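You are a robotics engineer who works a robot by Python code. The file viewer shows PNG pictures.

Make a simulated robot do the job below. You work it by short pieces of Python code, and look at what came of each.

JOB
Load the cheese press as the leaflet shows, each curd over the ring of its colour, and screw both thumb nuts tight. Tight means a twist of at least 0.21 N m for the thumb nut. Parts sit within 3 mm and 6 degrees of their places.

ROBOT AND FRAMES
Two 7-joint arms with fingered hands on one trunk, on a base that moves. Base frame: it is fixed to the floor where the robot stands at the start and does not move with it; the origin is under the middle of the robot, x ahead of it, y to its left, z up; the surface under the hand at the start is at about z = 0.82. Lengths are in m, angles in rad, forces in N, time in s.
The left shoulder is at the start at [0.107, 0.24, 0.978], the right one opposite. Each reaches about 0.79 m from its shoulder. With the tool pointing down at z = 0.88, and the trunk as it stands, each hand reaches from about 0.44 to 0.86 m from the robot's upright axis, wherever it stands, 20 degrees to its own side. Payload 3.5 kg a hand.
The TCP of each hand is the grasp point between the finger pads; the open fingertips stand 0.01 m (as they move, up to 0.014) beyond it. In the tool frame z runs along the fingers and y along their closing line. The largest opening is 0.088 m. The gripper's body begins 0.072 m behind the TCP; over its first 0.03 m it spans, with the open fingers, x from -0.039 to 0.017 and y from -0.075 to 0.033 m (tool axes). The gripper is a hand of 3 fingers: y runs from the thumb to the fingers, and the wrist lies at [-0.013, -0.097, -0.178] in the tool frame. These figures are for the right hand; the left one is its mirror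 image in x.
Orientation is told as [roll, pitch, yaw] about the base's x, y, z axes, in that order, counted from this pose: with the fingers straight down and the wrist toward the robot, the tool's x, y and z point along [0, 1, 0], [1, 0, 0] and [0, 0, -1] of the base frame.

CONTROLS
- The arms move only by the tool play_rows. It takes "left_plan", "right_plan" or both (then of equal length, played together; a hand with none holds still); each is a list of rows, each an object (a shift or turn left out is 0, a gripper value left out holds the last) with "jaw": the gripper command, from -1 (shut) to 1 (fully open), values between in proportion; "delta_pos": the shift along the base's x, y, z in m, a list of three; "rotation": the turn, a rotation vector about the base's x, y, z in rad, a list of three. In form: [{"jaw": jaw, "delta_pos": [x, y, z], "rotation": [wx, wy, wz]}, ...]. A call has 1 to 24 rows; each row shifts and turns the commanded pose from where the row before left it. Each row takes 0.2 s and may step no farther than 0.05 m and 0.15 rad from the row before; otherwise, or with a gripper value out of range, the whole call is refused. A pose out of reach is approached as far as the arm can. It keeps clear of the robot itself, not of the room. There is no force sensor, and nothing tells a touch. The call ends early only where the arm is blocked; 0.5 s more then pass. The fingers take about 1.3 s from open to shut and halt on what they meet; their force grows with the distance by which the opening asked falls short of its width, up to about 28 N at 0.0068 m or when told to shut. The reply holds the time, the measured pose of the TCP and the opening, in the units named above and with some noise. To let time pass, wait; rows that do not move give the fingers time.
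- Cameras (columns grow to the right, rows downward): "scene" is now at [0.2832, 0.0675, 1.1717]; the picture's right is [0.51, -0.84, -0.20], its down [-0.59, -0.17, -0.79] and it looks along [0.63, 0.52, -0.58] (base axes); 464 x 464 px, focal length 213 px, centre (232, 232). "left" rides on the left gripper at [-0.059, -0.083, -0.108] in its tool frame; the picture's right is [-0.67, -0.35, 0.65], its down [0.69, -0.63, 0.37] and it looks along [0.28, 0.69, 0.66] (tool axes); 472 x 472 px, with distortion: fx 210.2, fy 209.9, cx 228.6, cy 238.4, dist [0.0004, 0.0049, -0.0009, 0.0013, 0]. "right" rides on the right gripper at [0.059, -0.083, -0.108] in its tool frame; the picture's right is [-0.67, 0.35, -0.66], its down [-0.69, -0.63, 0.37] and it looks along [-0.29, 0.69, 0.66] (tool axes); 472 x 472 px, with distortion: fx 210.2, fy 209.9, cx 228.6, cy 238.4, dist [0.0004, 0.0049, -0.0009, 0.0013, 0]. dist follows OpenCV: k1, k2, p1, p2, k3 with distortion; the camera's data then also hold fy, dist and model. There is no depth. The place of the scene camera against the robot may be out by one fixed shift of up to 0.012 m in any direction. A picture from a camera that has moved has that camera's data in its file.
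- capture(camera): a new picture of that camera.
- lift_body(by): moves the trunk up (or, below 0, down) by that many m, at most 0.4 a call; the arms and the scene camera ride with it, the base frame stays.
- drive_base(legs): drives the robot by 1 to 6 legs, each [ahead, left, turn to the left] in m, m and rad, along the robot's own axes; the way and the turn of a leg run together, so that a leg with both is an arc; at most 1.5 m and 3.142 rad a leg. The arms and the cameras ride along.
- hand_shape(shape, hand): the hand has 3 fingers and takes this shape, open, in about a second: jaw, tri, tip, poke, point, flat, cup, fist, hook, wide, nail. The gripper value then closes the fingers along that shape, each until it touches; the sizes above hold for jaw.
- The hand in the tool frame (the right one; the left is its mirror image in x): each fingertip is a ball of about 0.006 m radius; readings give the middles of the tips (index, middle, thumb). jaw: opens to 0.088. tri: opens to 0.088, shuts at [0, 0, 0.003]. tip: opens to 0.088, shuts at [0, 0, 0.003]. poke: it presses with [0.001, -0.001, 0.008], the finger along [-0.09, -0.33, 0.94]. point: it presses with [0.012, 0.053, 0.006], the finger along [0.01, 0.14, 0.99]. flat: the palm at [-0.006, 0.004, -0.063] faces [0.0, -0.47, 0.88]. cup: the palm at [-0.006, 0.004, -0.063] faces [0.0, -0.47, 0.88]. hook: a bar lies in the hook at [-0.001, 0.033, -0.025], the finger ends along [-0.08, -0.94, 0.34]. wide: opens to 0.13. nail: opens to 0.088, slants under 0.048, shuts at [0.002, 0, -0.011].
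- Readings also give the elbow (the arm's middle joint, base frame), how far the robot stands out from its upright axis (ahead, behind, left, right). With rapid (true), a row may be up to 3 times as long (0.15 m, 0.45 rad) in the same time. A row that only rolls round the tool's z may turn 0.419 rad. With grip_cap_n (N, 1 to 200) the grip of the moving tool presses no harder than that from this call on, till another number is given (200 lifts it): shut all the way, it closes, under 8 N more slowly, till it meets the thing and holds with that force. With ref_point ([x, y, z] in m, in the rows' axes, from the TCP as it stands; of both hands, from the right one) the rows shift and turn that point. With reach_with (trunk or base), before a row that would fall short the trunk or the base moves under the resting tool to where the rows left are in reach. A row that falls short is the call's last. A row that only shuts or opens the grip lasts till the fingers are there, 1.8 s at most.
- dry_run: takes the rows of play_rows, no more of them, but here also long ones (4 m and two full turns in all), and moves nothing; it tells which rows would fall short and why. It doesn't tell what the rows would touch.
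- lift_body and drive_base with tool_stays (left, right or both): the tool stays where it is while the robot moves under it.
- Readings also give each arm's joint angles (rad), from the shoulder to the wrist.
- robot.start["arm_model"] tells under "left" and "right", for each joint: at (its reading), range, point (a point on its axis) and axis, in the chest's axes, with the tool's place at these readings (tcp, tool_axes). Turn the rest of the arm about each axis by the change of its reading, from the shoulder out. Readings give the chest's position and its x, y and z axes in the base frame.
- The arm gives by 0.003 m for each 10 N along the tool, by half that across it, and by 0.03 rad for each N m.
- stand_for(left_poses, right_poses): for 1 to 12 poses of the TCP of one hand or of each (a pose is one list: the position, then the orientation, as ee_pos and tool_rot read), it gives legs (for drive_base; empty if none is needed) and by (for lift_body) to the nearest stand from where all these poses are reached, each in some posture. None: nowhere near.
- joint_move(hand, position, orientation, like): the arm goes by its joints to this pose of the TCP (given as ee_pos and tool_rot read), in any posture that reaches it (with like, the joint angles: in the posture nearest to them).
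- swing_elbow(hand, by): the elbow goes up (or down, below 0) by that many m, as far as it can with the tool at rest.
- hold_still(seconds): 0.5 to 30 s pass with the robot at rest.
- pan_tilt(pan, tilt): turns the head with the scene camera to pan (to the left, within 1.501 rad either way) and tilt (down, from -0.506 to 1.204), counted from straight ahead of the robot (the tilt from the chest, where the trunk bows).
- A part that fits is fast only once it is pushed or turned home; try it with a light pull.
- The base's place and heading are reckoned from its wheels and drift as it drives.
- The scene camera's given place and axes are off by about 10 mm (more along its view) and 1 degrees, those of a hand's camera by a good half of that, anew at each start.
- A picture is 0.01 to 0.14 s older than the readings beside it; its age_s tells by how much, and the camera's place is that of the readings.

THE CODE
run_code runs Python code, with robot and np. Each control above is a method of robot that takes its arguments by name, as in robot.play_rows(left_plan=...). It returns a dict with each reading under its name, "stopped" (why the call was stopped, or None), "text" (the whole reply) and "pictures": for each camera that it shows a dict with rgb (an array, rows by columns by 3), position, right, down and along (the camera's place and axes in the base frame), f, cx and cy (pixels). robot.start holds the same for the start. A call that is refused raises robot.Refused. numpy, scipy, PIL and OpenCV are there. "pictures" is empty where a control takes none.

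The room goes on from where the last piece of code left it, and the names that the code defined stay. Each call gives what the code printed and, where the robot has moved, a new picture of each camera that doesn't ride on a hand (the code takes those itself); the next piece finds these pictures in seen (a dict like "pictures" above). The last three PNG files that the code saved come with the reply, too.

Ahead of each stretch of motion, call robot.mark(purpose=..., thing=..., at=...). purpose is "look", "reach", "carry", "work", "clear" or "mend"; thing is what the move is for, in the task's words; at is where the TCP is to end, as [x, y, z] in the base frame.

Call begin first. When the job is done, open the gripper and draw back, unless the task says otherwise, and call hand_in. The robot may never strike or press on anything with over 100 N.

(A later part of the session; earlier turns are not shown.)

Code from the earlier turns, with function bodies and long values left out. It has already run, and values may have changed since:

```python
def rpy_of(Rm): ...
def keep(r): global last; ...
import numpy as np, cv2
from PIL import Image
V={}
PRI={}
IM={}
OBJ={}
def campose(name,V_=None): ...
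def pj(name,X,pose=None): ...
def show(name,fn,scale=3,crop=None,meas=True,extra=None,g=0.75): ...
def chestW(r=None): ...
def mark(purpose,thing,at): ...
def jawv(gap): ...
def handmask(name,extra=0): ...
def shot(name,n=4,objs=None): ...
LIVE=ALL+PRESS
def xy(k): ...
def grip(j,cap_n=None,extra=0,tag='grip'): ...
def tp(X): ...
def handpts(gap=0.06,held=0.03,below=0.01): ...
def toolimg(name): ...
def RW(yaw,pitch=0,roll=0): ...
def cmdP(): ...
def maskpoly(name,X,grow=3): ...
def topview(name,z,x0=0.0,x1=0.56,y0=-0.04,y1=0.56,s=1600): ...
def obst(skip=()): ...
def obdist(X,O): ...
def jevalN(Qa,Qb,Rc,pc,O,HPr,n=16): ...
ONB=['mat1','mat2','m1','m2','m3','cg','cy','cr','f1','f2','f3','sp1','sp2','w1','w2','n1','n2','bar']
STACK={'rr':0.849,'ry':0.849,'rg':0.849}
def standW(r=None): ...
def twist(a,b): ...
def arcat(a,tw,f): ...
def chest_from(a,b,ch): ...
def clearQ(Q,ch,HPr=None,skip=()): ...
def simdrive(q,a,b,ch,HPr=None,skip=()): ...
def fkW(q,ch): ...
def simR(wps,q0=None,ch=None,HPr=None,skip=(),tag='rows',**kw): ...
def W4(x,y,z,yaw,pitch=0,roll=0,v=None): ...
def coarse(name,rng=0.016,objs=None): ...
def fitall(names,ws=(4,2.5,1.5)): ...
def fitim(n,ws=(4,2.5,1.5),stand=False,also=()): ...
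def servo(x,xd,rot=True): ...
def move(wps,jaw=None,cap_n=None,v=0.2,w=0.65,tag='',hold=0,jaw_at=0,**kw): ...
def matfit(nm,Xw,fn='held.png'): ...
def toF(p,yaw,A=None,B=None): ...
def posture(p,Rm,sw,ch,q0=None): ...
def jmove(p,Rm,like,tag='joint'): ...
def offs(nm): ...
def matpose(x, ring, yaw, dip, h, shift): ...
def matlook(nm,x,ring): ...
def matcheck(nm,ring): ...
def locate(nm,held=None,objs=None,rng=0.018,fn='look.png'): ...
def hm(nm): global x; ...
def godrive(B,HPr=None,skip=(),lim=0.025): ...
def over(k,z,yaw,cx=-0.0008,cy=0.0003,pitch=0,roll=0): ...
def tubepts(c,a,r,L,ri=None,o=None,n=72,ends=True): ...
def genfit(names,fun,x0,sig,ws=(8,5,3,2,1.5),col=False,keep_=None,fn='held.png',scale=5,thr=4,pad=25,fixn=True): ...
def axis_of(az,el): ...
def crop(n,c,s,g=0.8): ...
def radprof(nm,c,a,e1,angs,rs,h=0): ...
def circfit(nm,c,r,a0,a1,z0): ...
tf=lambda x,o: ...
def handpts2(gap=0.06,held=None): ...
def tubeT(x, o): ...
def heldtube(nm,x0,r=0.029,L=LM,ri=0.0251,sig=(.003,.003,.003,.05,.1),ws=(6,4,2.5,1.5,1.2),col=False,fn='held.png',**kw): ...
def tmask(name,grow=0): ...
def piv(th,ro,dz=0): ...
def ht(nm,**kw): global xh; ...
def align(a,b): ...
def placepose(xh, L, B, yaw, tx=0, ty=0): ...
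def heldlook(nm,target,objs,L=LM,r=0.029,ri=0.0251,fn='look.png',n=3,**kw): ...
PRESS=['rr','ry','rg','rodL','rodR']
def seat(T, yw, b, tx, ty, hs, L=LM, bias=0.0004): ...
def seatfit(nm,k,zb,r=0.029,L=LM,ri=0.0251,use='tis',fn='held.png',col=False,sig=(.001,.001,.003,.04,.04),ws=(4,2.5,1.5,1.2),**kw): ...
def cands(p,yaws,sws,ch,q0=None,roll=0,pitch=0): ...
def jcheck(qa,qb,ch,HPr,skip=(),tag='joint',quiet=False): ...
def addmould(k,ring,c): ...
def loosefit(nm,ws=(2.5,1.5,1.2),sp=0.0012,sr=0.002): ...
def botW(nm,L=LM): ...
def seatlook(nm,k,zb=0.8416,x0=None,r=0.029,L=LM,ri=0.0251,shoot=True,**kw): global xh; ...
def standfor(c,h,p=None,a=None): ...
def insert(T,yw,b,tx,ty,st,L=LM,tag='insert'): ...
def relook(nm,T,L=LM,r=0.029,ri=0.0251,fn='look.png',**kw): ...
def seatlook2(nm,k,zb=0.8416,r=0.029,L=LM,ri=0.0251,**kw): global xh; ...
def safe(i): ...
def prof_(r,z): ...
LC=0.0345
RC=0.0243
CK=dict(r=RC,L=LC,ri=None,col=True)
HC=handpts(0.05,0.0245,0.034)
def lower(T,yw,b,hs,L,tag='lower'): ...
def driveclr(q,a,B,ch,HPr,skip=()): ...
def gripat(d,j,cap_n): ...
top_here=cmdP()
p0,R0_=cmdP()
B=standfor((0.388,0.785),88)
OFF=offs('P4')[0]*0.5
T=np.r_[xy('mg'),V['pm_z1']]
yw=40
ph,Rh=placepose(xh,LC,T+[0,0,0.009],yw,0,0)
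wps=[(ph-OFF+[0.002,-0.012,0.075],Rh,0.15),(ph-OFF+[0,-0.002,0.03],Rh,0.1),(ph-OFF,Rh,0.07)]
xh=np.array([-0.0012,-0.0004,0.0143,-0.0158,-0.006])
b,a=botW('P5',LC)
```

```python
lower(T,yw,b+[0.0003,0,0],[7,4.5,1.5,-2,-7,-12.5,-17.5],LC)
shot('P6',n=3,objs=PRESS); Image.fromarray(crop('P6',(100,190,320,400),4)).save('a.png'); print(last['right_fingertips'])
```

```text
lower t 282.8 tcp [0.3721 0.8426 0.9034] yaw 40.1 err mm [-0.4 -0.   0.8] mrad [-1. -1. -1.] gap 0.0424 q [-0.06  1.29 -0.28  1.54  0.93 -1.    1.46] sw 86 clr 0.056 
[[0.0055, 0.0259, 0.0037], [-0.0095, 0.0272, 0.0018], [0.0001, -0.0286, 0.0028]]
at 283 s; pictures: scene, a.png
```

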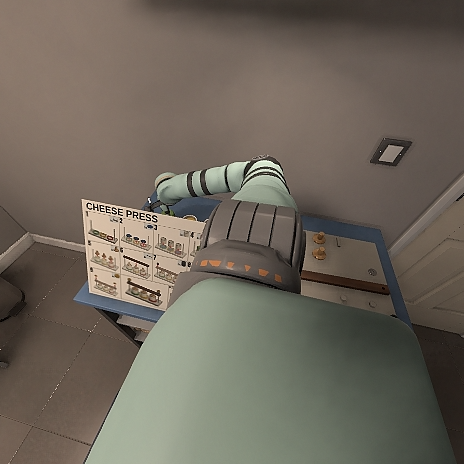

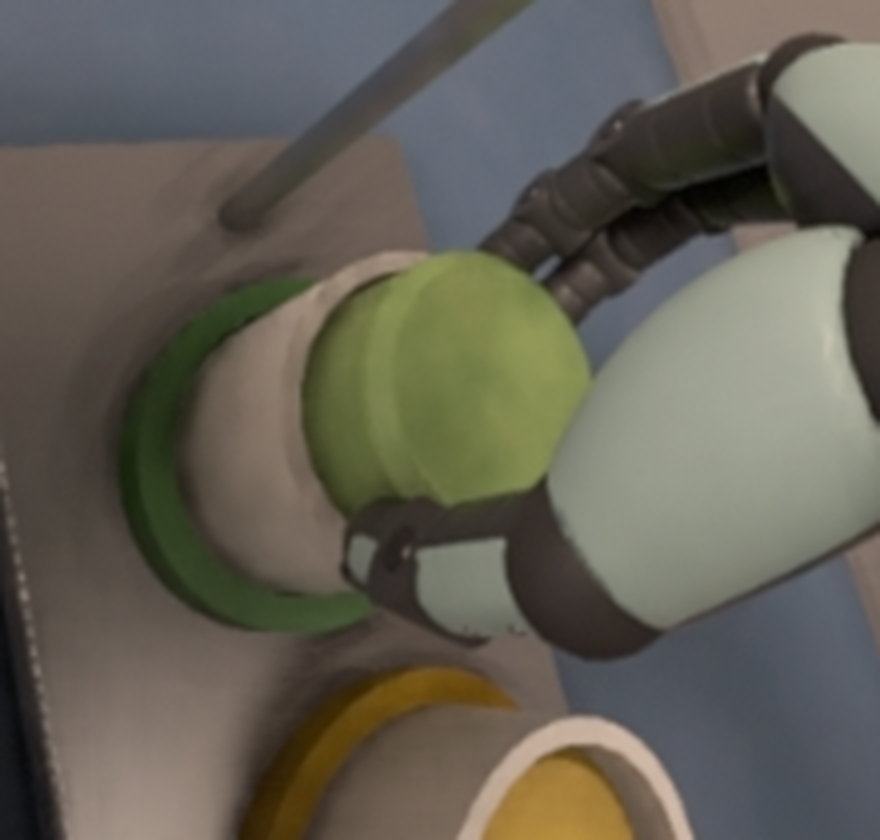

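```python
mark('clear','green curd',(0.385,0.81,1.01))
grip(jawv(0.062),10)
shot('P7',n=3,objs=PRESS); Image.fromarray(crop('P7',(100,190,320,400),4)).save('a.png')
p0,R0_=cmdP(); ch=chestW(); H=handpts2(0.05)
def search(qa,p,yaws,sws,ch,HPr,skip=(),n=6,pitch=0,roll=0,q0=None):
    out=[]
    for y in yaws:
        for s in sws:
            qb,ok=posture(p,RW(y,pitch,roll),s,ch,q0)
            if not ok: continue
            i=jcheck(qa,qb,ch,HPr,skip,quiet=True); sc=min(i['leaf']/0.04,i['obj']/0.035,i['wall']/0.06,i['mg']/0.3,1)*10-i['dq']*0.5-i['len']-max(0,i['dev']-0.15)*30; out.append((sc,y,s,qb,i))
    out.sort(key=lambda t:-t[0])
    for sc,y,s,qb,i in out[:n]: print('  ',y,s,'%.2f'%sc,{k:round(float(v),3) for k,v in i.items()},qb.round(2))
    return out
qe=simR([(p0+[0,0.0,0.03],R0_),W4(0.385,0.80,1.01,30)],HPr=H,skip=('rg',))
o1=search(qe,np.r_[xy('f1'),0.915],(-30,-10,10,30),(90,105,120,135),ch,H)
```

```text
grip t 284.0 tcp [0.3721 0.8425 0.9038] yaw 40.1 err mm [-0.4 -0.1  1.2] mrad [-3. -1. -1.] gap 0.0636 q [-0.06  1.29 -0.28  1.54  0.93 -1.01  1.46] sw 86 clr 0.056 
   tips [[0.0051, 0.0352, 0.0028], [-0.0107, 0.0367, 0.004], [0.0001, -0.0384, 0.0031]]
rows leaf 0.038 obj 0.023 (end 0.081) margin 0.67 j1 sw 85>69 [-0.48  1.66  0.06  1.78  1.17 -1.11  1.78]
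   -30 120 9.08 {'leaf': 0.058, 'obj': 0.036, 'wall': 0.107, 'tilt': 6.703, 'dev': 0.045, 'dq': 1.079, 'len': 0.378, 'mg': 0.469} [-0.68  0.58  0.85  1.7   0.81 -1.72  1.84]
   -30 135 9.00 {'leaf': 0.058, 'obj': 0.041, 'wall': 0.094, 'tilt': 10.469, 'dev': 0.066, 'dq': 1.198, 'len': 0.4, 'mg': 0.621} [-0.53  0.46  1.    1.71  0.69 -1.77  1.67]
   -10 135 8.97 {'leaf': 0.058, 'obj': 0.041, 'wall': 0.099, 'tilt': 10.416, 'dev': 0.06, 'dq': 1.259, 'len': 0.395, 'mg': 0.581} [-0.57  0.4   1.07  1.73  0.73 -1.51  1.18]
   10 135 8.97 {'leaf': 0.058, 'obj': 0.041, 'wall': 0.098, 'tilt': 9.294, 'dev': 0.056, 'dq': 1.283, 'len': 0.393, 'mg': 0.557} [-0.59  0.38  1.14  1.7   0.92 -1.33  0.67]
   30 135 8.80 {'leaf': 0.058, 'obj': 0.041, 'wall': 0.099, 'tilt': 6.407, 'dev': 0.054, 'dq': 1.615, 'len': 0.39, 'mg': 0.548} [-0.6   0.4   1.2   1.6   1.21 -1.29  0.16]
   30 120 8.47 {'leaf': 0.058, 'obj': 0.034, 'wall': 0.109, 'tilt': 6.447, 'dev': 0.033, 'dq': 1.533, 'len': 0.374, 'mg': 0.387} [-0.77  0.48  1.03  1.59  1.25 -1.1   0.24]
at 284 s; pictures: scene, a.png
```

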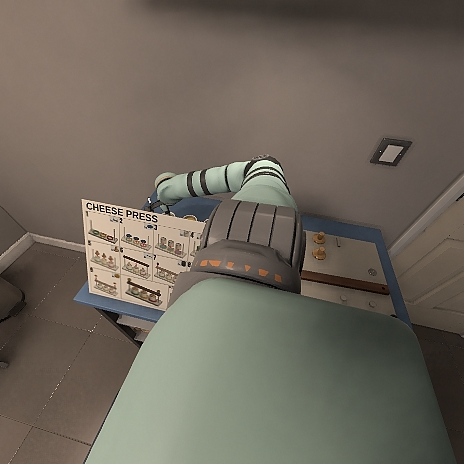

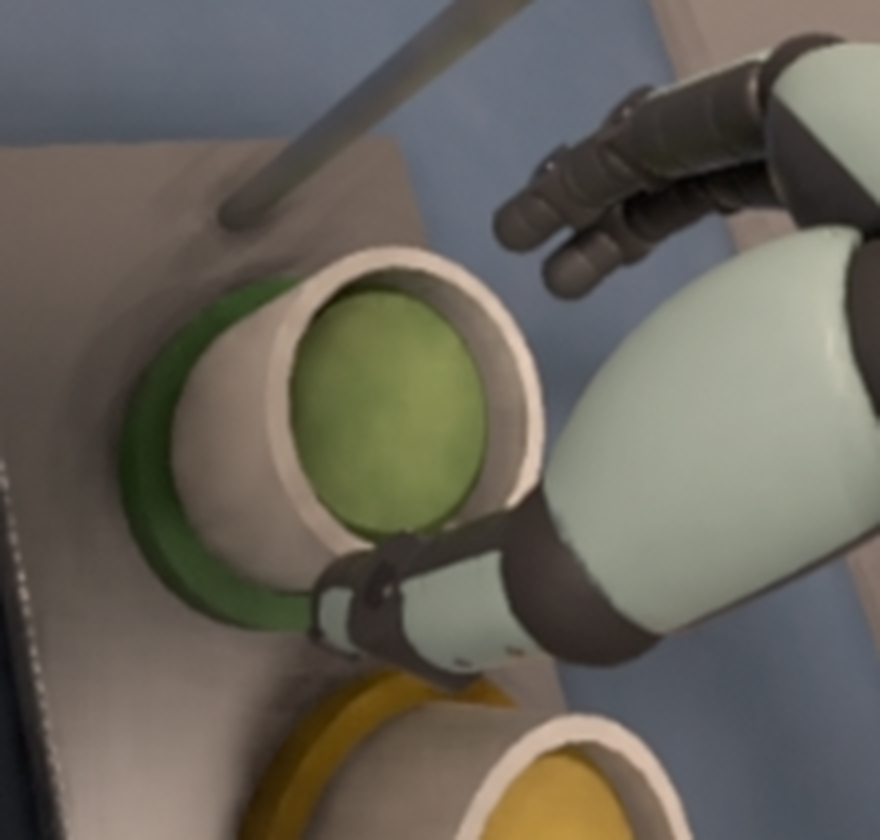

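```python
move([(p0+[0,0.0,0.03],R0_,0.12),W4(0.385,0.80,1.012,30)],jaw=jawv(0.046),jaw_at=2,v=0.2,tag='up')
shot('Q0',n=4,objs=PRESS)
ch=chestW(); ph=np.r_[xy('f1'),0.912]; qb,ok=posture(ph,RW(-15),128,ch); i=jcheck(last['right_joint angles'],qb,ch,H); safe(i)
mark('reach','follower',(*xy('f1'),0.861)); jmove(ph,RW(-15),qb)
shot('Q1',n=4); fitim('Q1',(6,4,2.5,1.5),True); print(standW(),offs('Q1')); show('Q1','look.png',2)
Image.fromarray(crop('Q1',(110,240,230,360),8,0.7)).save('a.png'); print(OBJ['f1'])
fitim('Q0',(4,2.5,1.5)); show('Q0','b.png',4,(0,180,240,470))
```

```text
up t 285.4 tcp [0.3847 0.8    1.0129] yaw 30.1 err mm [-0.3  0.   0.9] mrad [-2.  4. -2.] gap 0.0476 q [-0.52  1.66  0.1   1.78  1.18 -1.1   1.77] sw 69 clr 0.060 
joint leaf 0.060 obj 0.038 wall 0.102 tilt 9 len 0.38 dev 0.052 dq 1.20 zmin 0.912 zmax 1.012 margin 0.52 [-0.64  0.46  0.97  1.72  0.74 -1.53  1.38]
joint t 287.6 tcp [0.4628 0.4581 0.9119] yaw -15.1 err mm [-0.9 -1.  -0.1] mrad [3. 3. 2.] gap 0.0458 q [-0.63  0.45  0.98  1.72  0.74 -1.52  1.37] sw 127 clr 0.113 
{'Q1': (359, 0.23)}
[-0.2521  0.4925 87.6809] (array([ 0.0004, -0.0009, -0.0001]), array([0.0052, 0.0027, 0.0004]))
[{'x': 'f1_x', 'y': 'f1_y', 'r': 'fol_r', 'z0': 'fd_z1', 'z1': 'fol_z1', 'ri': None, 'edges': 'ts'}, {'x': 'f1_x', 'y': 'f1_y', 'r': 'fd_r', 'z0': 'fd_z0', 'z1': 'fd_z1', 'ri': None, 'edges': 'tb'}]
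{'Q0': (740, 0.32)}
at 288 s; pictures: scene, look.png, a.png, b.png
```

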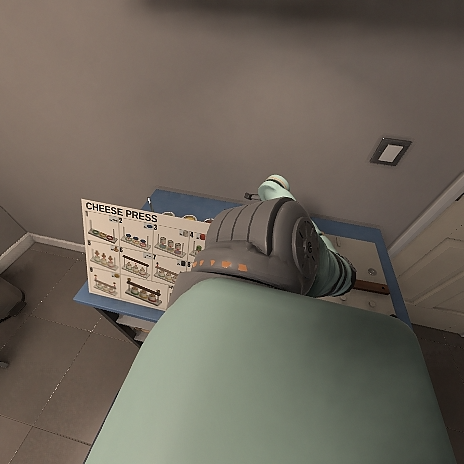

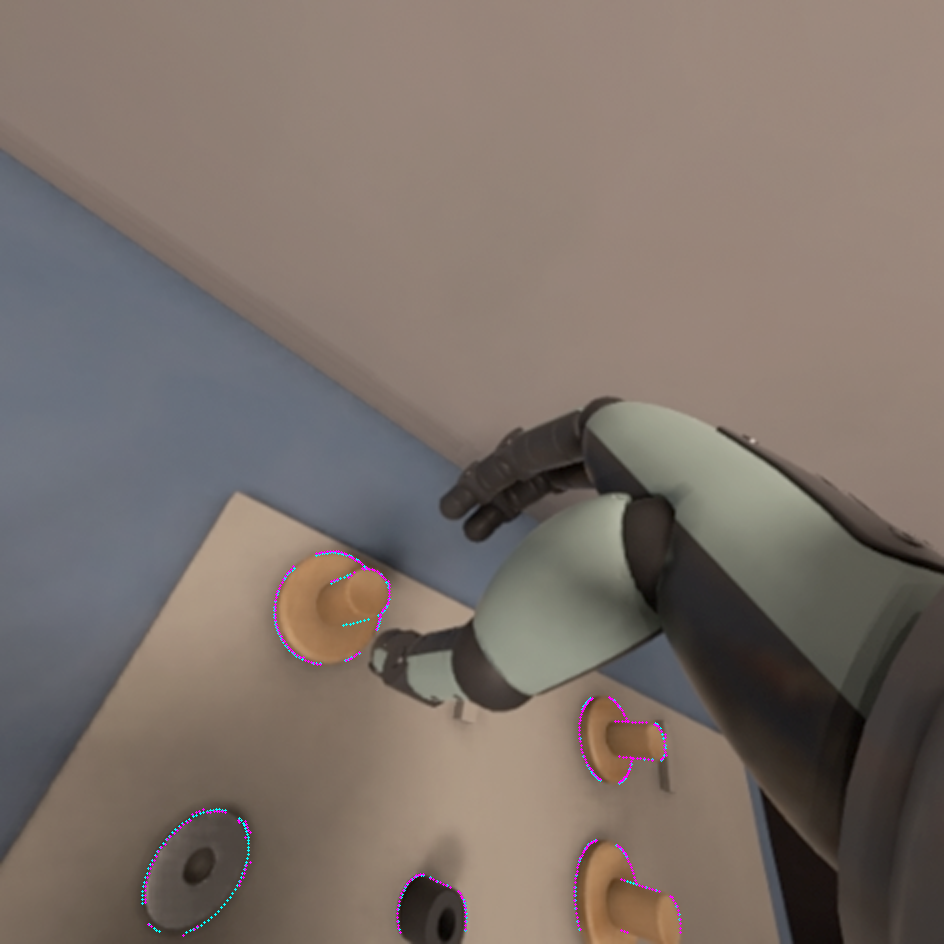

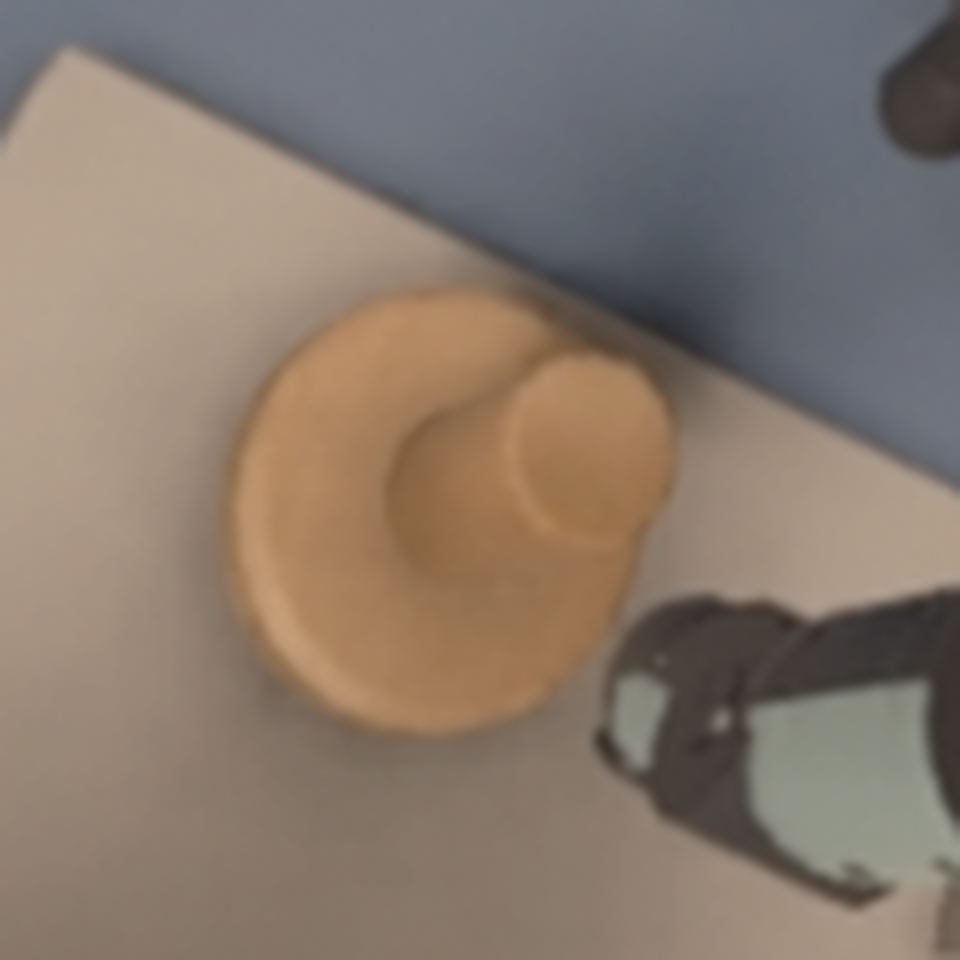

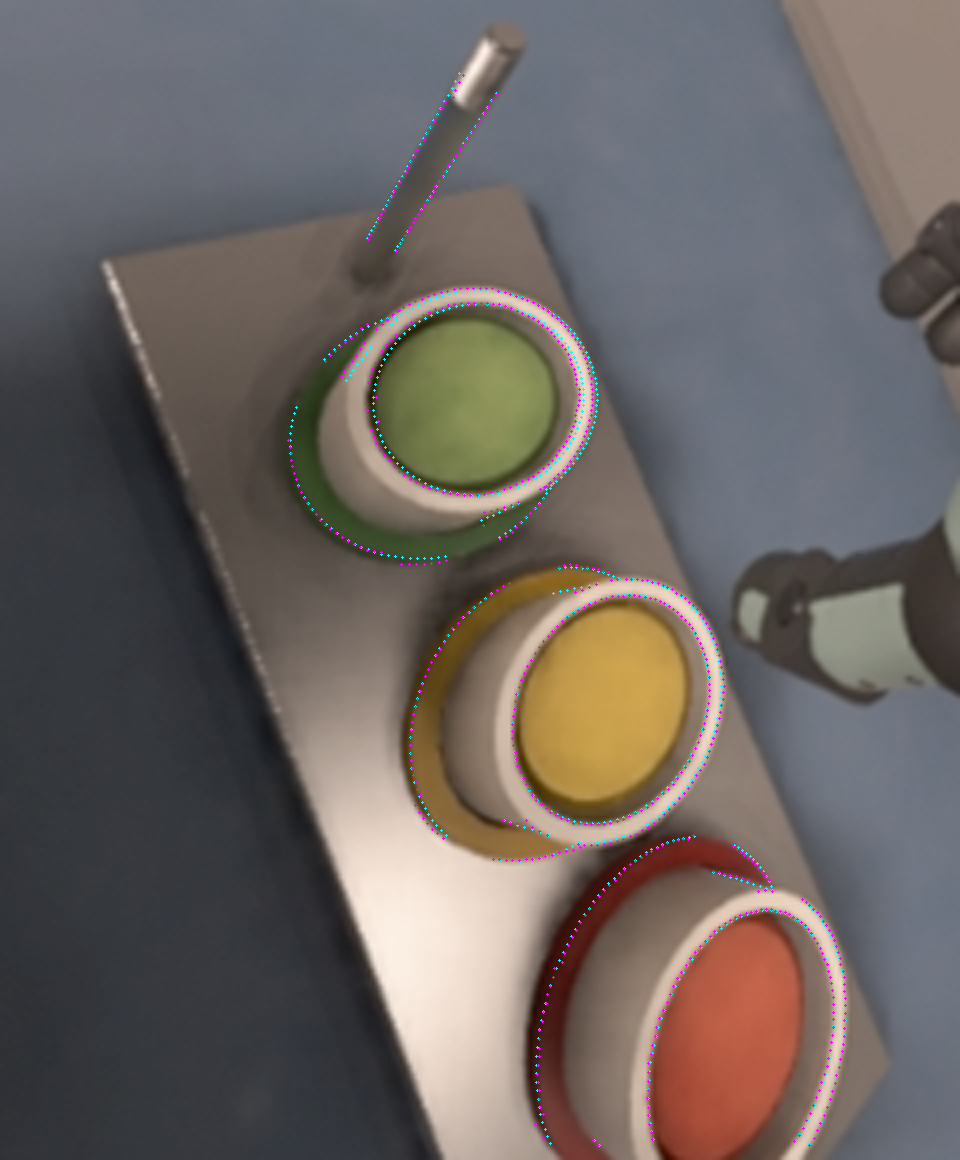

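```python
LF=0.0074; RF=0.0241
def folpts(c,a,o):
    P1,T1,K1=tubepts(c,a,RF,LF,None,o); k=K1!='s'; P1,T1,K1=P1[k],T1[k],K1[k]
    P2,T2,K2=tubepts(c+a*0.0192,a,0.0098,0.031,0.0096,o,n=40); k=(K2=='t')|(K2=='s'); 
    return np.vstack([P1,P2[k]]),np.vstack([T1,T2[k]]),np.r_[K1,np.char.upper(K2[k])]
def hf(nm,sig=(.003,.003,.003,.05,.08),ws=(5,3,2,1.5,1.2),fn='held.png',mask=True):
    global xh
    tmask(nm); pt,Rt=toolimg(nm); o=campose(nm)[0]
    def kp_(u,K,P):
        a=Rt@tubeT(xh,0); hull=cv2.convexHull(pj(nm,tubepts(pt+Rt@xh[:3]+a*0.0192,a,0.0115,0.034,None,o)[0]).astype(np.float32))
        return np.array([k in 'TSb' or cv2.pointPolygonTest(hull,(float(v[0]),float(v[1])),False)<0 for v,k in zip(u,K)])
    xh=genfit([nm],lambda x,o:folpts(pt+Rt@x[:3],Rt@tubeT(x,o),o),xh,sig,ws=ws,col=True,fn=fn,keep_=kp_,thr=3)
    print('  tool mm',(xh[:3]*1000).round(1),'tilt',np.degrees(xh[3:]).round(1))
    maskpoly(nm,folpts(pt+Rt@xh[:3],Rt@tubeT(xh,0),o)[0],3); m=IM[nm]['mask']; handmask(nm); IM[nm]['mask']|=m
loosefit('Q1'); fitim('Q1',(2,1.5),also=('f1_x','f1_y')); print(xy('f1'))
OFF=offs('Q1')[0]*[1,1,0]*0.7
p2,R2=over('f1',0.861,-15,cx=-0.0015,cy=-0.0003)
move([(p2+[0,0,0.022],R2,0.1),(p2,R2,0.07)],jaw=jawv(0.038),tag='down'); print(last['right_fingertips'])
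shot('Q2',n=3); xh=np.array([-0.0015,0,0.0274,0,0]); hf('Q2',sig=(.003,.003,.003,.01,.01))
```

```text
{'Q1': (352, 0.19)}
{'Q1': (362, 0.19)}
[0.4643 0.4595]
down t 289.5 tcp [0.4645 0.461  0.8613] yaw -14.9 err mm [ 0.  -0.2  0.3] mrad [ 1. -0. -1.] gap 0.0372 q [-0.58  0.43  0.91  1.58  0.61 -1.35  1.33] sw 127 clr 0.112 
[[0.0052, 0.025, 0.0033], [-0.0093, 0.0251, 0.0029], [-0.0001, -0.0252, 0.0033]]
fit [-0.0029 -0.0003  0.029  -0.003  -0.0016] sd [0.0002 0.0003 0.0006 0.0072 0.0078] n 76 res 0.25
  tool mm [-2.9 -0.3 29. ] tilt [-0.2 -0.1]
at 290 s; pictures: scene, held.png
```

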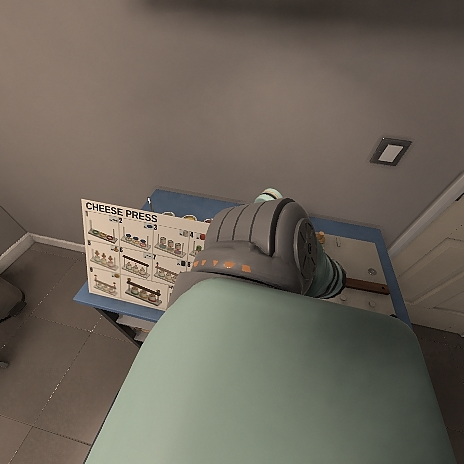

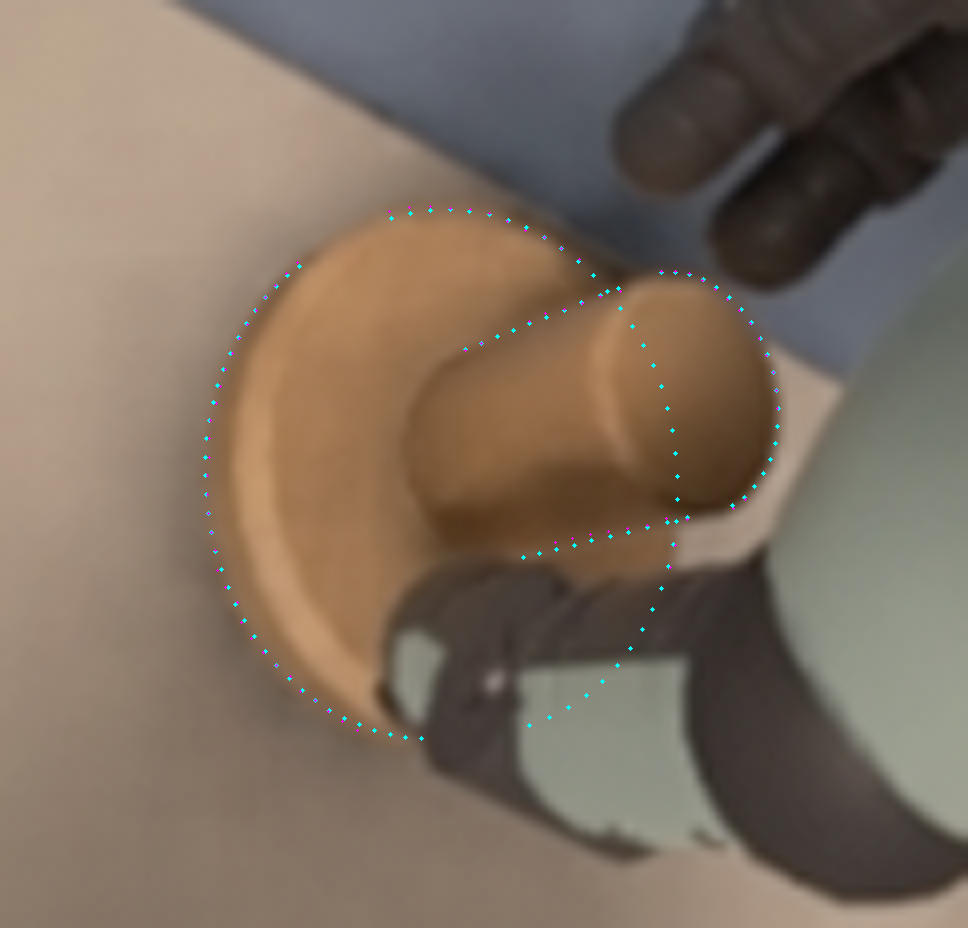

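```python
gripat([-0.001,0,0.0005],-1,5)
ONB.remove('f1'); LIVE.remove('f1'); mark('carry','follower',(*xy('rg'),0.912))
p0,R0_=cmdP()
move([(p0+[0,0,0.04],R0_,0.1),W4(0.45,0.48,0.985,-8)],v=0.2,tag='lift'); print(last['right_fingertips'])
shot('Q3',n=3); hf('Q3')
HF=handpts(0.02,0.0245,0.033); ch=chestW()
o2=search(last['right_joint angles'],(0.38,0.83,1.02),(30,40),(70,78,86),ch,HF)
```

```text
grip t 291.2 tcp [0.4649 0.4596 0.8602] yaw -14.9 err mm [ 0.7 -0.7 -0.3] mrad [ 1. -0. -1.] gap 0.0133 q [-0.58  0.43  0.91  1.58  0.61 -1.35  1.33] sw 127 clr 0.112 
   tips [[0.0054, 0.0109, 0.0025], [-0.009, 0.0116, 0.0036], [-0.0002, -0.0156, 0.0027]]
lift t 292.9 tcp [0.4516 0.4797 0.9846] yaw -7.9 err mm [ 1.6 -0.3 -0.4] mrad [-2.  3. -2.] gap 0.0111 q [-0.67  0.5   1.07  1.91  0.95 -1.74  1.36] sw 128 clr 0.117 
[[0.0053, 0.0098, 0.0039], [-0.009, 0.0116, 0.0036], [-0.0002, -0.0156, 0.0027]]
fit [-0.0015 -0.0013  0.0281  0.027   0.0537] sd [0.0002 0.0003 0.0007 0.0143 0.0175] n 68 res 0.18
  tool mm [-1.5 -1.3 28.1] tilt [1.5 3.1]
   40 86 9.14 {'leaf': 0.059, 'obj': 0.042, 'wall': 0.126, 'tilt': 6.359, 'dev': 0.026, 'dq': 0.987, 'len': 0.368, 'mg': 0.798} [-0.29  1.48  0.09  1.72  1.21 -1.19  1.44]
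   30 86 9.09 {'leaf': 0.057, 'obj': 0.039, 'wall': 0.127, 'tilt': 7.092, 'dev': 0.024, 'dq': 1.069, 'len': 0.371, 'mg': 0.788} [-0.2   1.49  0.    1.72  1.21 -1.34  1.69]
   40 78 9.09 {'leaf': 0.057, 'obj': 0.041, 'wall': 0.126, 'tilt': 7.128, 'dev': 0.026, 'dq': 1.083, 'len': 0.372, 'mg': 0.799} [-0.3   1.59  0.    1.71  1.22 -1.09  1.49]
   30 78 9.03 {'leaf': 0.052, 'obj': 0.038, 'wall': 0.127, 'tilt': 7.994, 'dev': 0.023, 'dq': 1.175, 'len': 0.382, 'mg': 0.787} [-0.19  1.6  -0.1   1.73  1.23 -1.24  1.73]
   40 70 9.02 {'leaf': 0.051, 'obj': 0.038, 'wall': 0.126, 'tilt': 8.071, 'dev': 0.026, 'dq': 1.186, 'len': 0.384, 'mg': 0.797} [-0.28  1.69 -0.11  1.72  1.23 -0.98  1.53]
   30 70 8.16 {'leaf': 0.041, 'obj': 0.032, 'wall': 0.128, 'tilt': 9.212, 'dev': 0.03, 'dq': 1.332, 'len': 0.408, 'mg': 0.783} [-0.12  1.7  -0.26  1.73  1.24 -1.14  1.78]
at 293 s; pictures: scene, held.png
```

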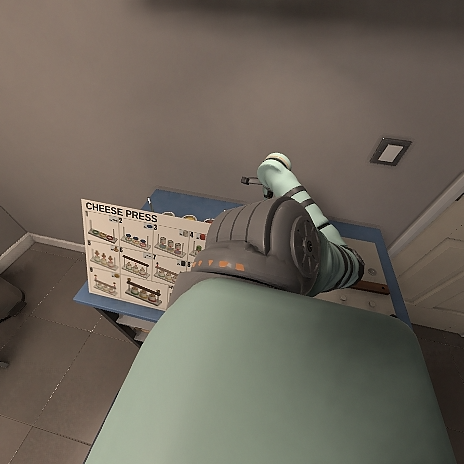

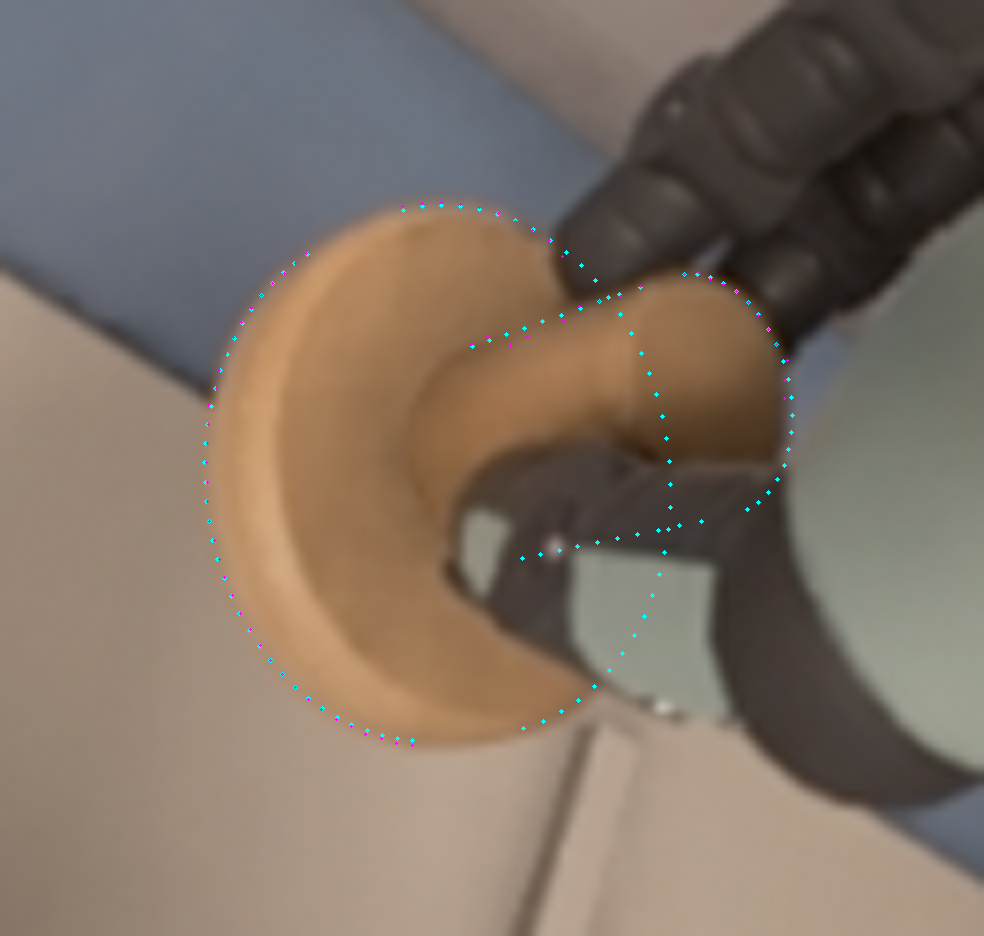

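```python
ph=(0.378,0.832,1.02); qb,ok=posture(ph,RW(38),80,ch); i=jcheck(last['right_joint angles'],qb,ch,HF); safe(i); jmove(ph,RW(38),qb)
shot('Q4',n=3,objs=PRESS); hf('Q4',fn=None); fitim('Q4',(6,4,2.5,1.5),True)
def remould(nm,k):
    for a_ in 'xy': PRI[f'{k}_{a_}']=(V[f'{k}_{a_}'],0.001)
    fitim(nm,(2.5,1.5),also=(k+'_x',k+'_y')); print(k,'- ring',((xy(k)-xy('r'+k[1]))*1000).round(1))
remould('Q4','mg'); OFF=offs('Q4')[0]*0.5
T=np.r_[xy('mg'),V['pm_z1']]; yw=38
ph,Rh=placepose(xh,LF,T+[0,0,0.008],yw,0,0); print(ph,np.degrees(rpy_of(Rh)))
wps=[(ph-OFF+[0,-0.001,0.035],Rh,0.14),(ph-OFF,Rh,0.07)]
simR(wps+[(ph-[0,0,0.016],Rh)],HPr=handpts2(0.04,HF[0][-9:]),skip=('rg',))
move(wps,tag='hover')
def relookF(nm,T,k,**kw):
    shot(nm,n=3,objs=PRESS); hf(nm,ws=(2,1.5,1.2),**kw); fitim(nm,(5,3)); loosefit(nm); remould(nm,k); T=np.r_[xy(k),T[2]]; b,a=botW(nm,LF); pt,Rt=toolimg(nm)
    print('bottom - target mm',((b-T)*1000).round(1),'axis deg',np.degrees(a[:2]).round(1),'offs',(offs(nm)[0]*1000).round(1)); show(nm,'look.png',4,(90,170,320,400),extra=folpts(pt+Rt@xh[:3],a,campose(nm)[0])[0]); return b,a,T
b,a,T=relookF('Q5',T,'mg')
```

```text
joint leaf 0.055 obj 0.039 wall 0.126 tilt 7 len 0.37 dev 0.026 dq 1.08 zmin 0.984 zmax 1.020 margin 0.79 [-0.26  1.57 -0.01  1.72  1.22 -1.15  1.53]
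joint t 295.6 tcp [0.3774 0.832  1.0207] yaw 37.8 err mm [-0.6 -0.   0.7] mrad [-0.  5.  3.] gap 0.0097 q [-0.3   1.56  0.04  1.73  1.22 -1.14  1.53] sw 79 clr 0.060 
fit [-0.0016 -0.0011  0.0272 -0.0189  0.0117] sd [0.0002 0.0003 0.0007 0.0136 0.0158] n 66 res 0.13
  tool mm [-1.6 -1.1 27.2] tilt [-1.1  0.7]
{'Q4': (644, 0.29)}
{'Q4': (644, 0.17)}
mg - ring [-0.8  0.5]
[0.3698 0.8445 0.9277] [-0.673   1.0827 37.9936]
rows leaf 0.033 obj 0.020 (end 0.020) margin 0.81 j4 sw 81>89 [-0.04  1.28 -0.25  1.57  0.95 -1.12  1.51]
hover t 297.1 tcp [0.3706 0.8449 0.9268] yaw 37.7 err mm [-0.3  0.1 -0.6] mrad [-2.  3.  4.] gap 0.0109 q [-0.08  1.31 -0.21  1.6   0.99 -1.14  1.52] sw 88 clr 0.043 
fit [-0.0019 -0.0011  0.027  -0.004   0.0257] sd [0.0002 0.0003 0.0007 0.0136 0.0165] n 61 res 0.16
  tool mm [-1.9 -1.1 27. ] tilt [-0.2  1.5]
{'Q5': (603, 0.32)}
{'Q5': (577, 0.22)}
{'Q5': (577, 0.17)}
mg - ring [-1.   0.7]
bottom - target mm [-1.3 -0.7  7.4] axis deg [ 1.3 -0.2] offs [-2.5 -0.5 -0.4]
at 297 s; pictures: scene, held.png, look.png
```

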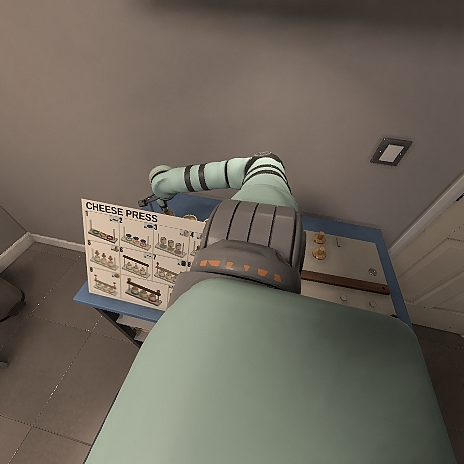

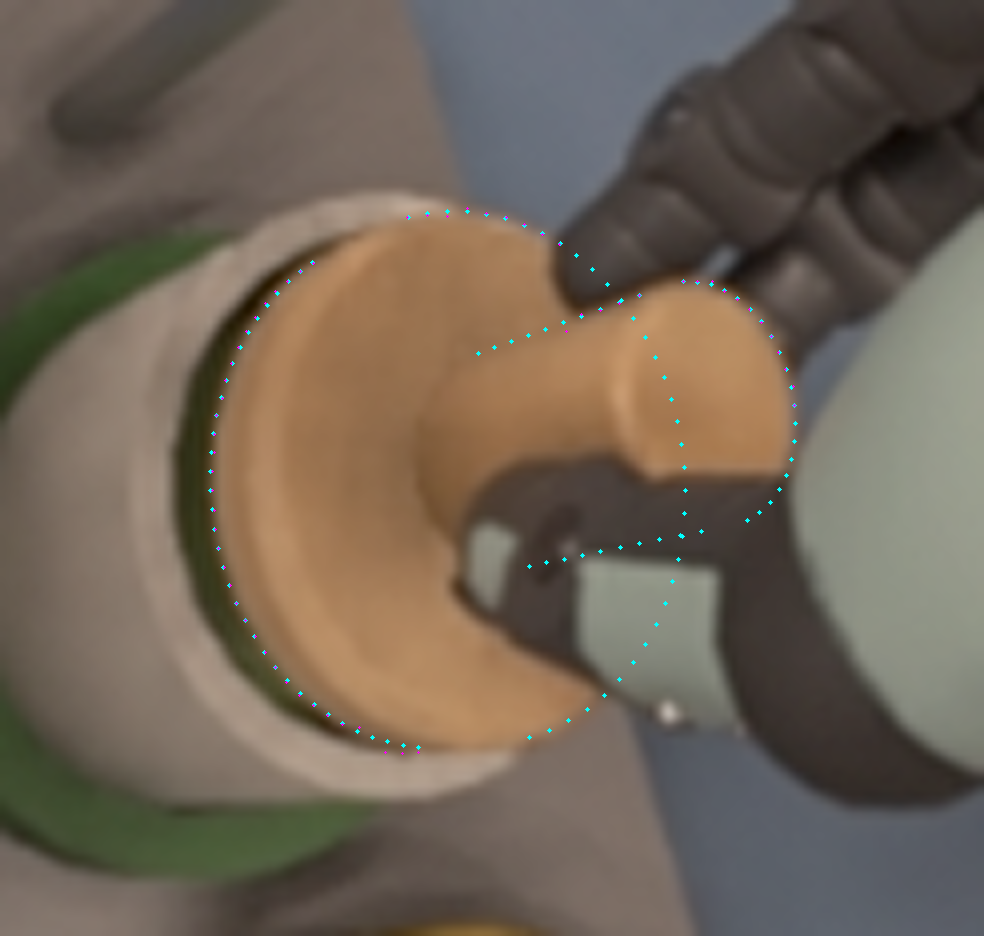

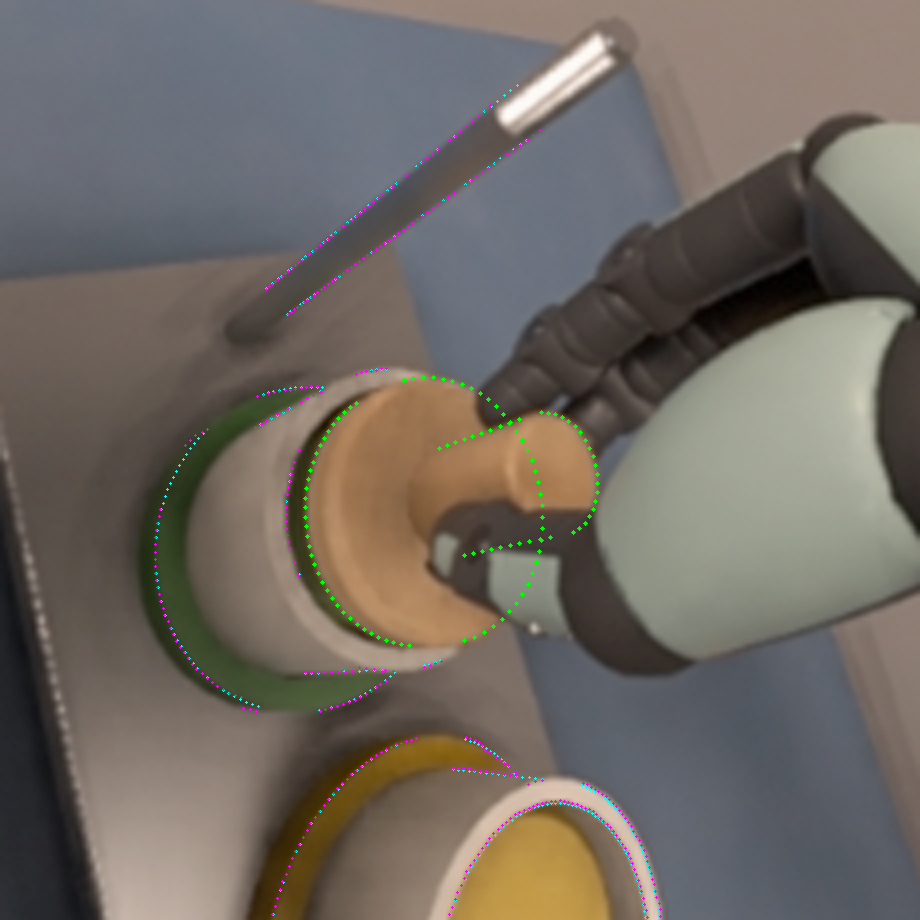

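```python
lower(T,yw,b,[5.5,3.5,1.5,-1,-4,-7],LF)
shot('Q6',n=3,objs=PRESS); hf('Q6',ws=(3,2,1.5,1.2)); loosefit('Q6',(4,2.5,1.5)); b,a=botW('Q6',LF); print(((b-T)*1000).round(1),np.degrees(a[:2]).round(1),offs('Q6')[0])
```

```text
lower t 298.8 tcp [0.3717 0.8449 0.9132] yaw 37.8 err mm [-0.6 -0.5  0.2] mrad [-3.  2.  3.] gap 0.0114 q [-0.06  1.28 -0.23  1.56  0.95 -1.11  1.5 ] sw 89 clr 0.052 
fit [-0.0039  0.0015  0.0278 -0.0508 -0.0128] sd [0.0003 0.0004 0.001  0.0173 0.0209] n 61 res 0.36
  tool mm [-3.9  1.5 27.8] tilt [-2.9 -0.7]
{'Q6': (555, 0.19)}
[ 3.6  0.1 -7.7] [-2.3 -0.2] [-0.0025 -0.0006 -0.0004]
at 299 s; pictures: scene, held.png
```

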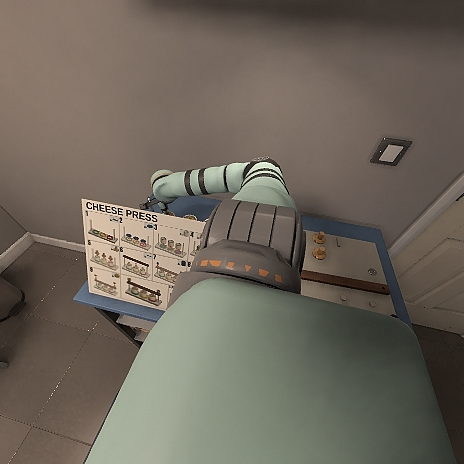

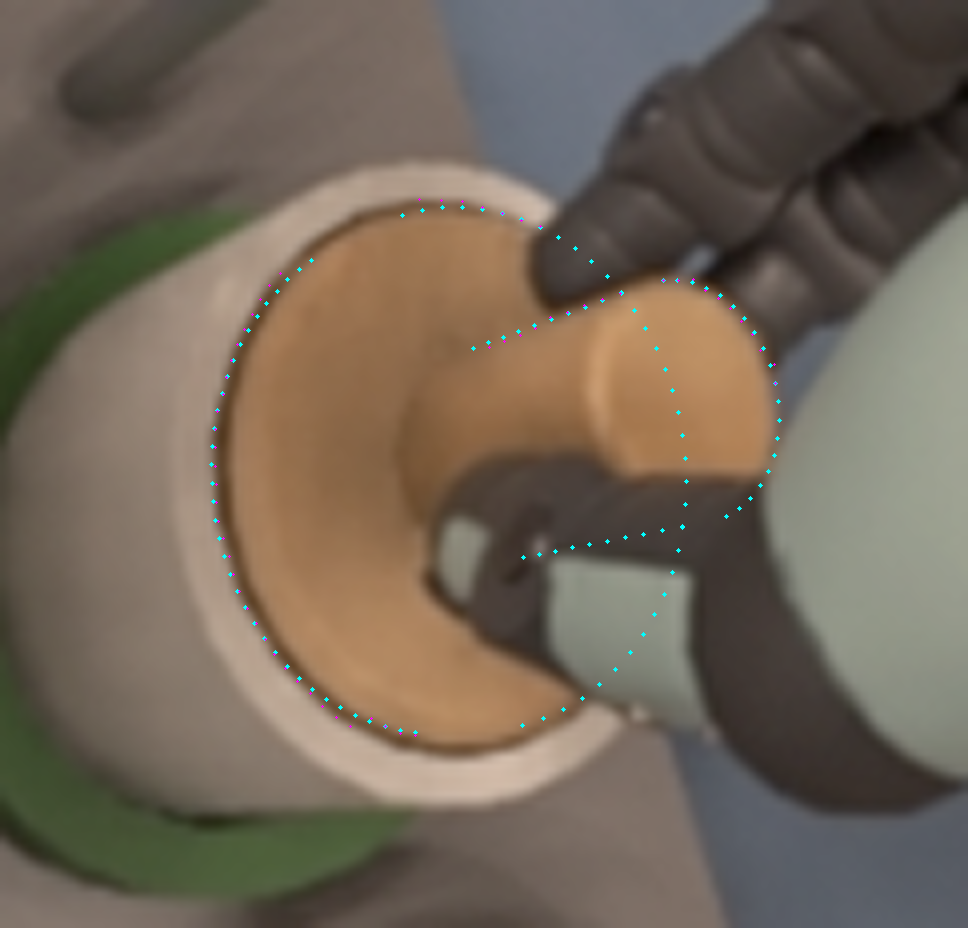

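```python
mark('clear','follower',(0.385,0.80,1.01))
grip(jawv(0.038),10); STACK['rg']=0.92
shot('Q7',n=3,objs=PRESS); Image.fromarray(crop('Q7',(100,190,320,400),4)).save('a.png')
p0,R0_=cmdP(); ch=chestW(); H=handpts2(0.04)
qe=simR([(p0+[0,0.0,0.025],R0_),W4(0.385,0.79,1.012,28)],HPr=H,skip=('rg',))
o1=search(qe,np.r_[xy('f3'),0.912],(-50,-30,-10),(115,130,145),ch,H)
o1=search(qe,np.r_[xy('f2'),0.912],(-50,-30,-10),(115,130,145),ch,H)
```

```text
grip t 300.4 tcp [0.3715 0.8462 0.9107] yaw 37.8 err mm [-0.8  0.7 -2.3] mrad [-1.  2.  3.] gap 0.0354 q [-0.06  1.27 -0.23  1.56  0.95 -1.11  1.5 ] sw 89 clr 0.052 
   tips [[0.0047, 0.0251, 0.0034], [-0.0096, 0.0255, 0.0042], [0.0001, -0.0255, 0.0038]]
rows leaf 0.037 obj 0.023 (end 0.092) margin 0.62 j1 sw 89>75 [-0.53  1.58  0.18  1.82  1.18 -1.22  1.79]
   -50 115 8.02 {'leaf': 0.059, 'obj': 0.036, 'wall': 0.069, 'tilt': 8.508, 'dev': 0.096, 'dq': 1.162, 'len': 0.602, 'mg': 0.276} [-0.88  0.42  1.11  1.49  0.82 -1.51  1.69]
   -10 130 7.90 {'leaf': 0.059, 'obj': 0.036, 'wall': 0.055, 'tilt': 10.41, 'dev': 0.11, 'dq': 1.306, 'len': 0.621, 'mg': 0.39} [-0.76  0.28  1.41  1.45  1.01 -1.19  0.51]
   -30 130 7.85 {'leaf': 0.059, 'obj': 0.036, 'wall': 0.055, 'tilt': 11.967, 'dev': 0.116, 'dq': 1.289, 'len': 0.628, 'mg': 0.41} [-0.74  0.29  1.35  1.51  0.79 -1.34  1.05]
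   -50 130 7.35 {'leaf': 0.059, 'obj': 0.036, 'wall': 0.052, 'tilt': 12.203, 'dev': 0.122, 'dq': 1.227, 'len': 0.635, 'mg': 0.434} [-0.72  0.35  1.3   1.49  0.71 -1.58  1.54]
   -30 115 7.05 {'leaf': 0.059, 'obj': 0.036, 'wall': 0.072, 'tilt': 9.046, 'dev': 0.091, 'dq': 1.232, 'len': 0.598, 'mg': 0.248} [-0.9   0.35  1.15  1.51  0.85 -1.24  1.2 ]
   -10 115 6.48 {'leaf': 0.059, 'obj': 0.036, 'wall': 0.073, 'tilt': 9.049, 'dev': 0.087, 'dq': 1.26, 'len': 0.594, 'mg': 0.231} [-0.92  0.32  1.2   1.45  1.06 -1.04  0.63]
   -50 130 8.66 {'leaf': 0.059, 'obj': 0.036, 'wall': 0.106, 'tilt': 13.493, 'dev': 0.098, 'dq': 1.483, 'len': 0.597, 'mg': 0.401} [-0.75  0.1   1.31  1.82  0.71 -1.68  1.57]
   -30 130 8.63 {'leaf': 0.059, 'obj': 0.036, 'wall': 0.108, 'tilt': 14.362, 'dev': 0.095, 'dq': 1.548, 'len': 0.593, 'mg': 0.39} [-0.76  0.03  1.38  1.82  0.79 -1.42  1.06]
   -10 130 8.63 {'leaf': 0.059, 'obj': 0.036, 'wall': 0.107, 'tilt': 13.797, 'dev': 0.091, 'dq': 1.568, 'len': 0.59, 'mg': 0.38} [-0.77  0.01  1.45  1.76  1.01 -1.27  0.53]
   -50 145 8.58 {'leaf': 0.059, 'obj': 0.036, 'wall': 0.083, 'tilt': 18.857, 'dev': 0.135, 'dq': 1.515, 'len': 0.658, 'mg': 0.468} [-0.55  0.07  1.53  1.82  0.61 -1.72  1.37]
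   -10 145 8.56 {'leaf': 0.059, 'obj': 0.036, 'wall': 0.084, 'tilt': 16.89, 'dev': 0.128, 'dq': 1.569, 'len': 0.655, 'mg': 0.414} [-0.57  0.01  1.69  1.76  0.99 -1.42  0.39]
   -30 145 8.56 {'leaf': 0.059, 'obj': 0.036, 'wall': 0.085, 'tilt': 18.939, 'dev': 0.132, 'dq': 1.565, 'len': 0.659, 'mg': 0.418} [-0.56  0.02  1.61  1.82  0.75 -1.51  0.88]
at 300 s; pictures: scene, a.png
```

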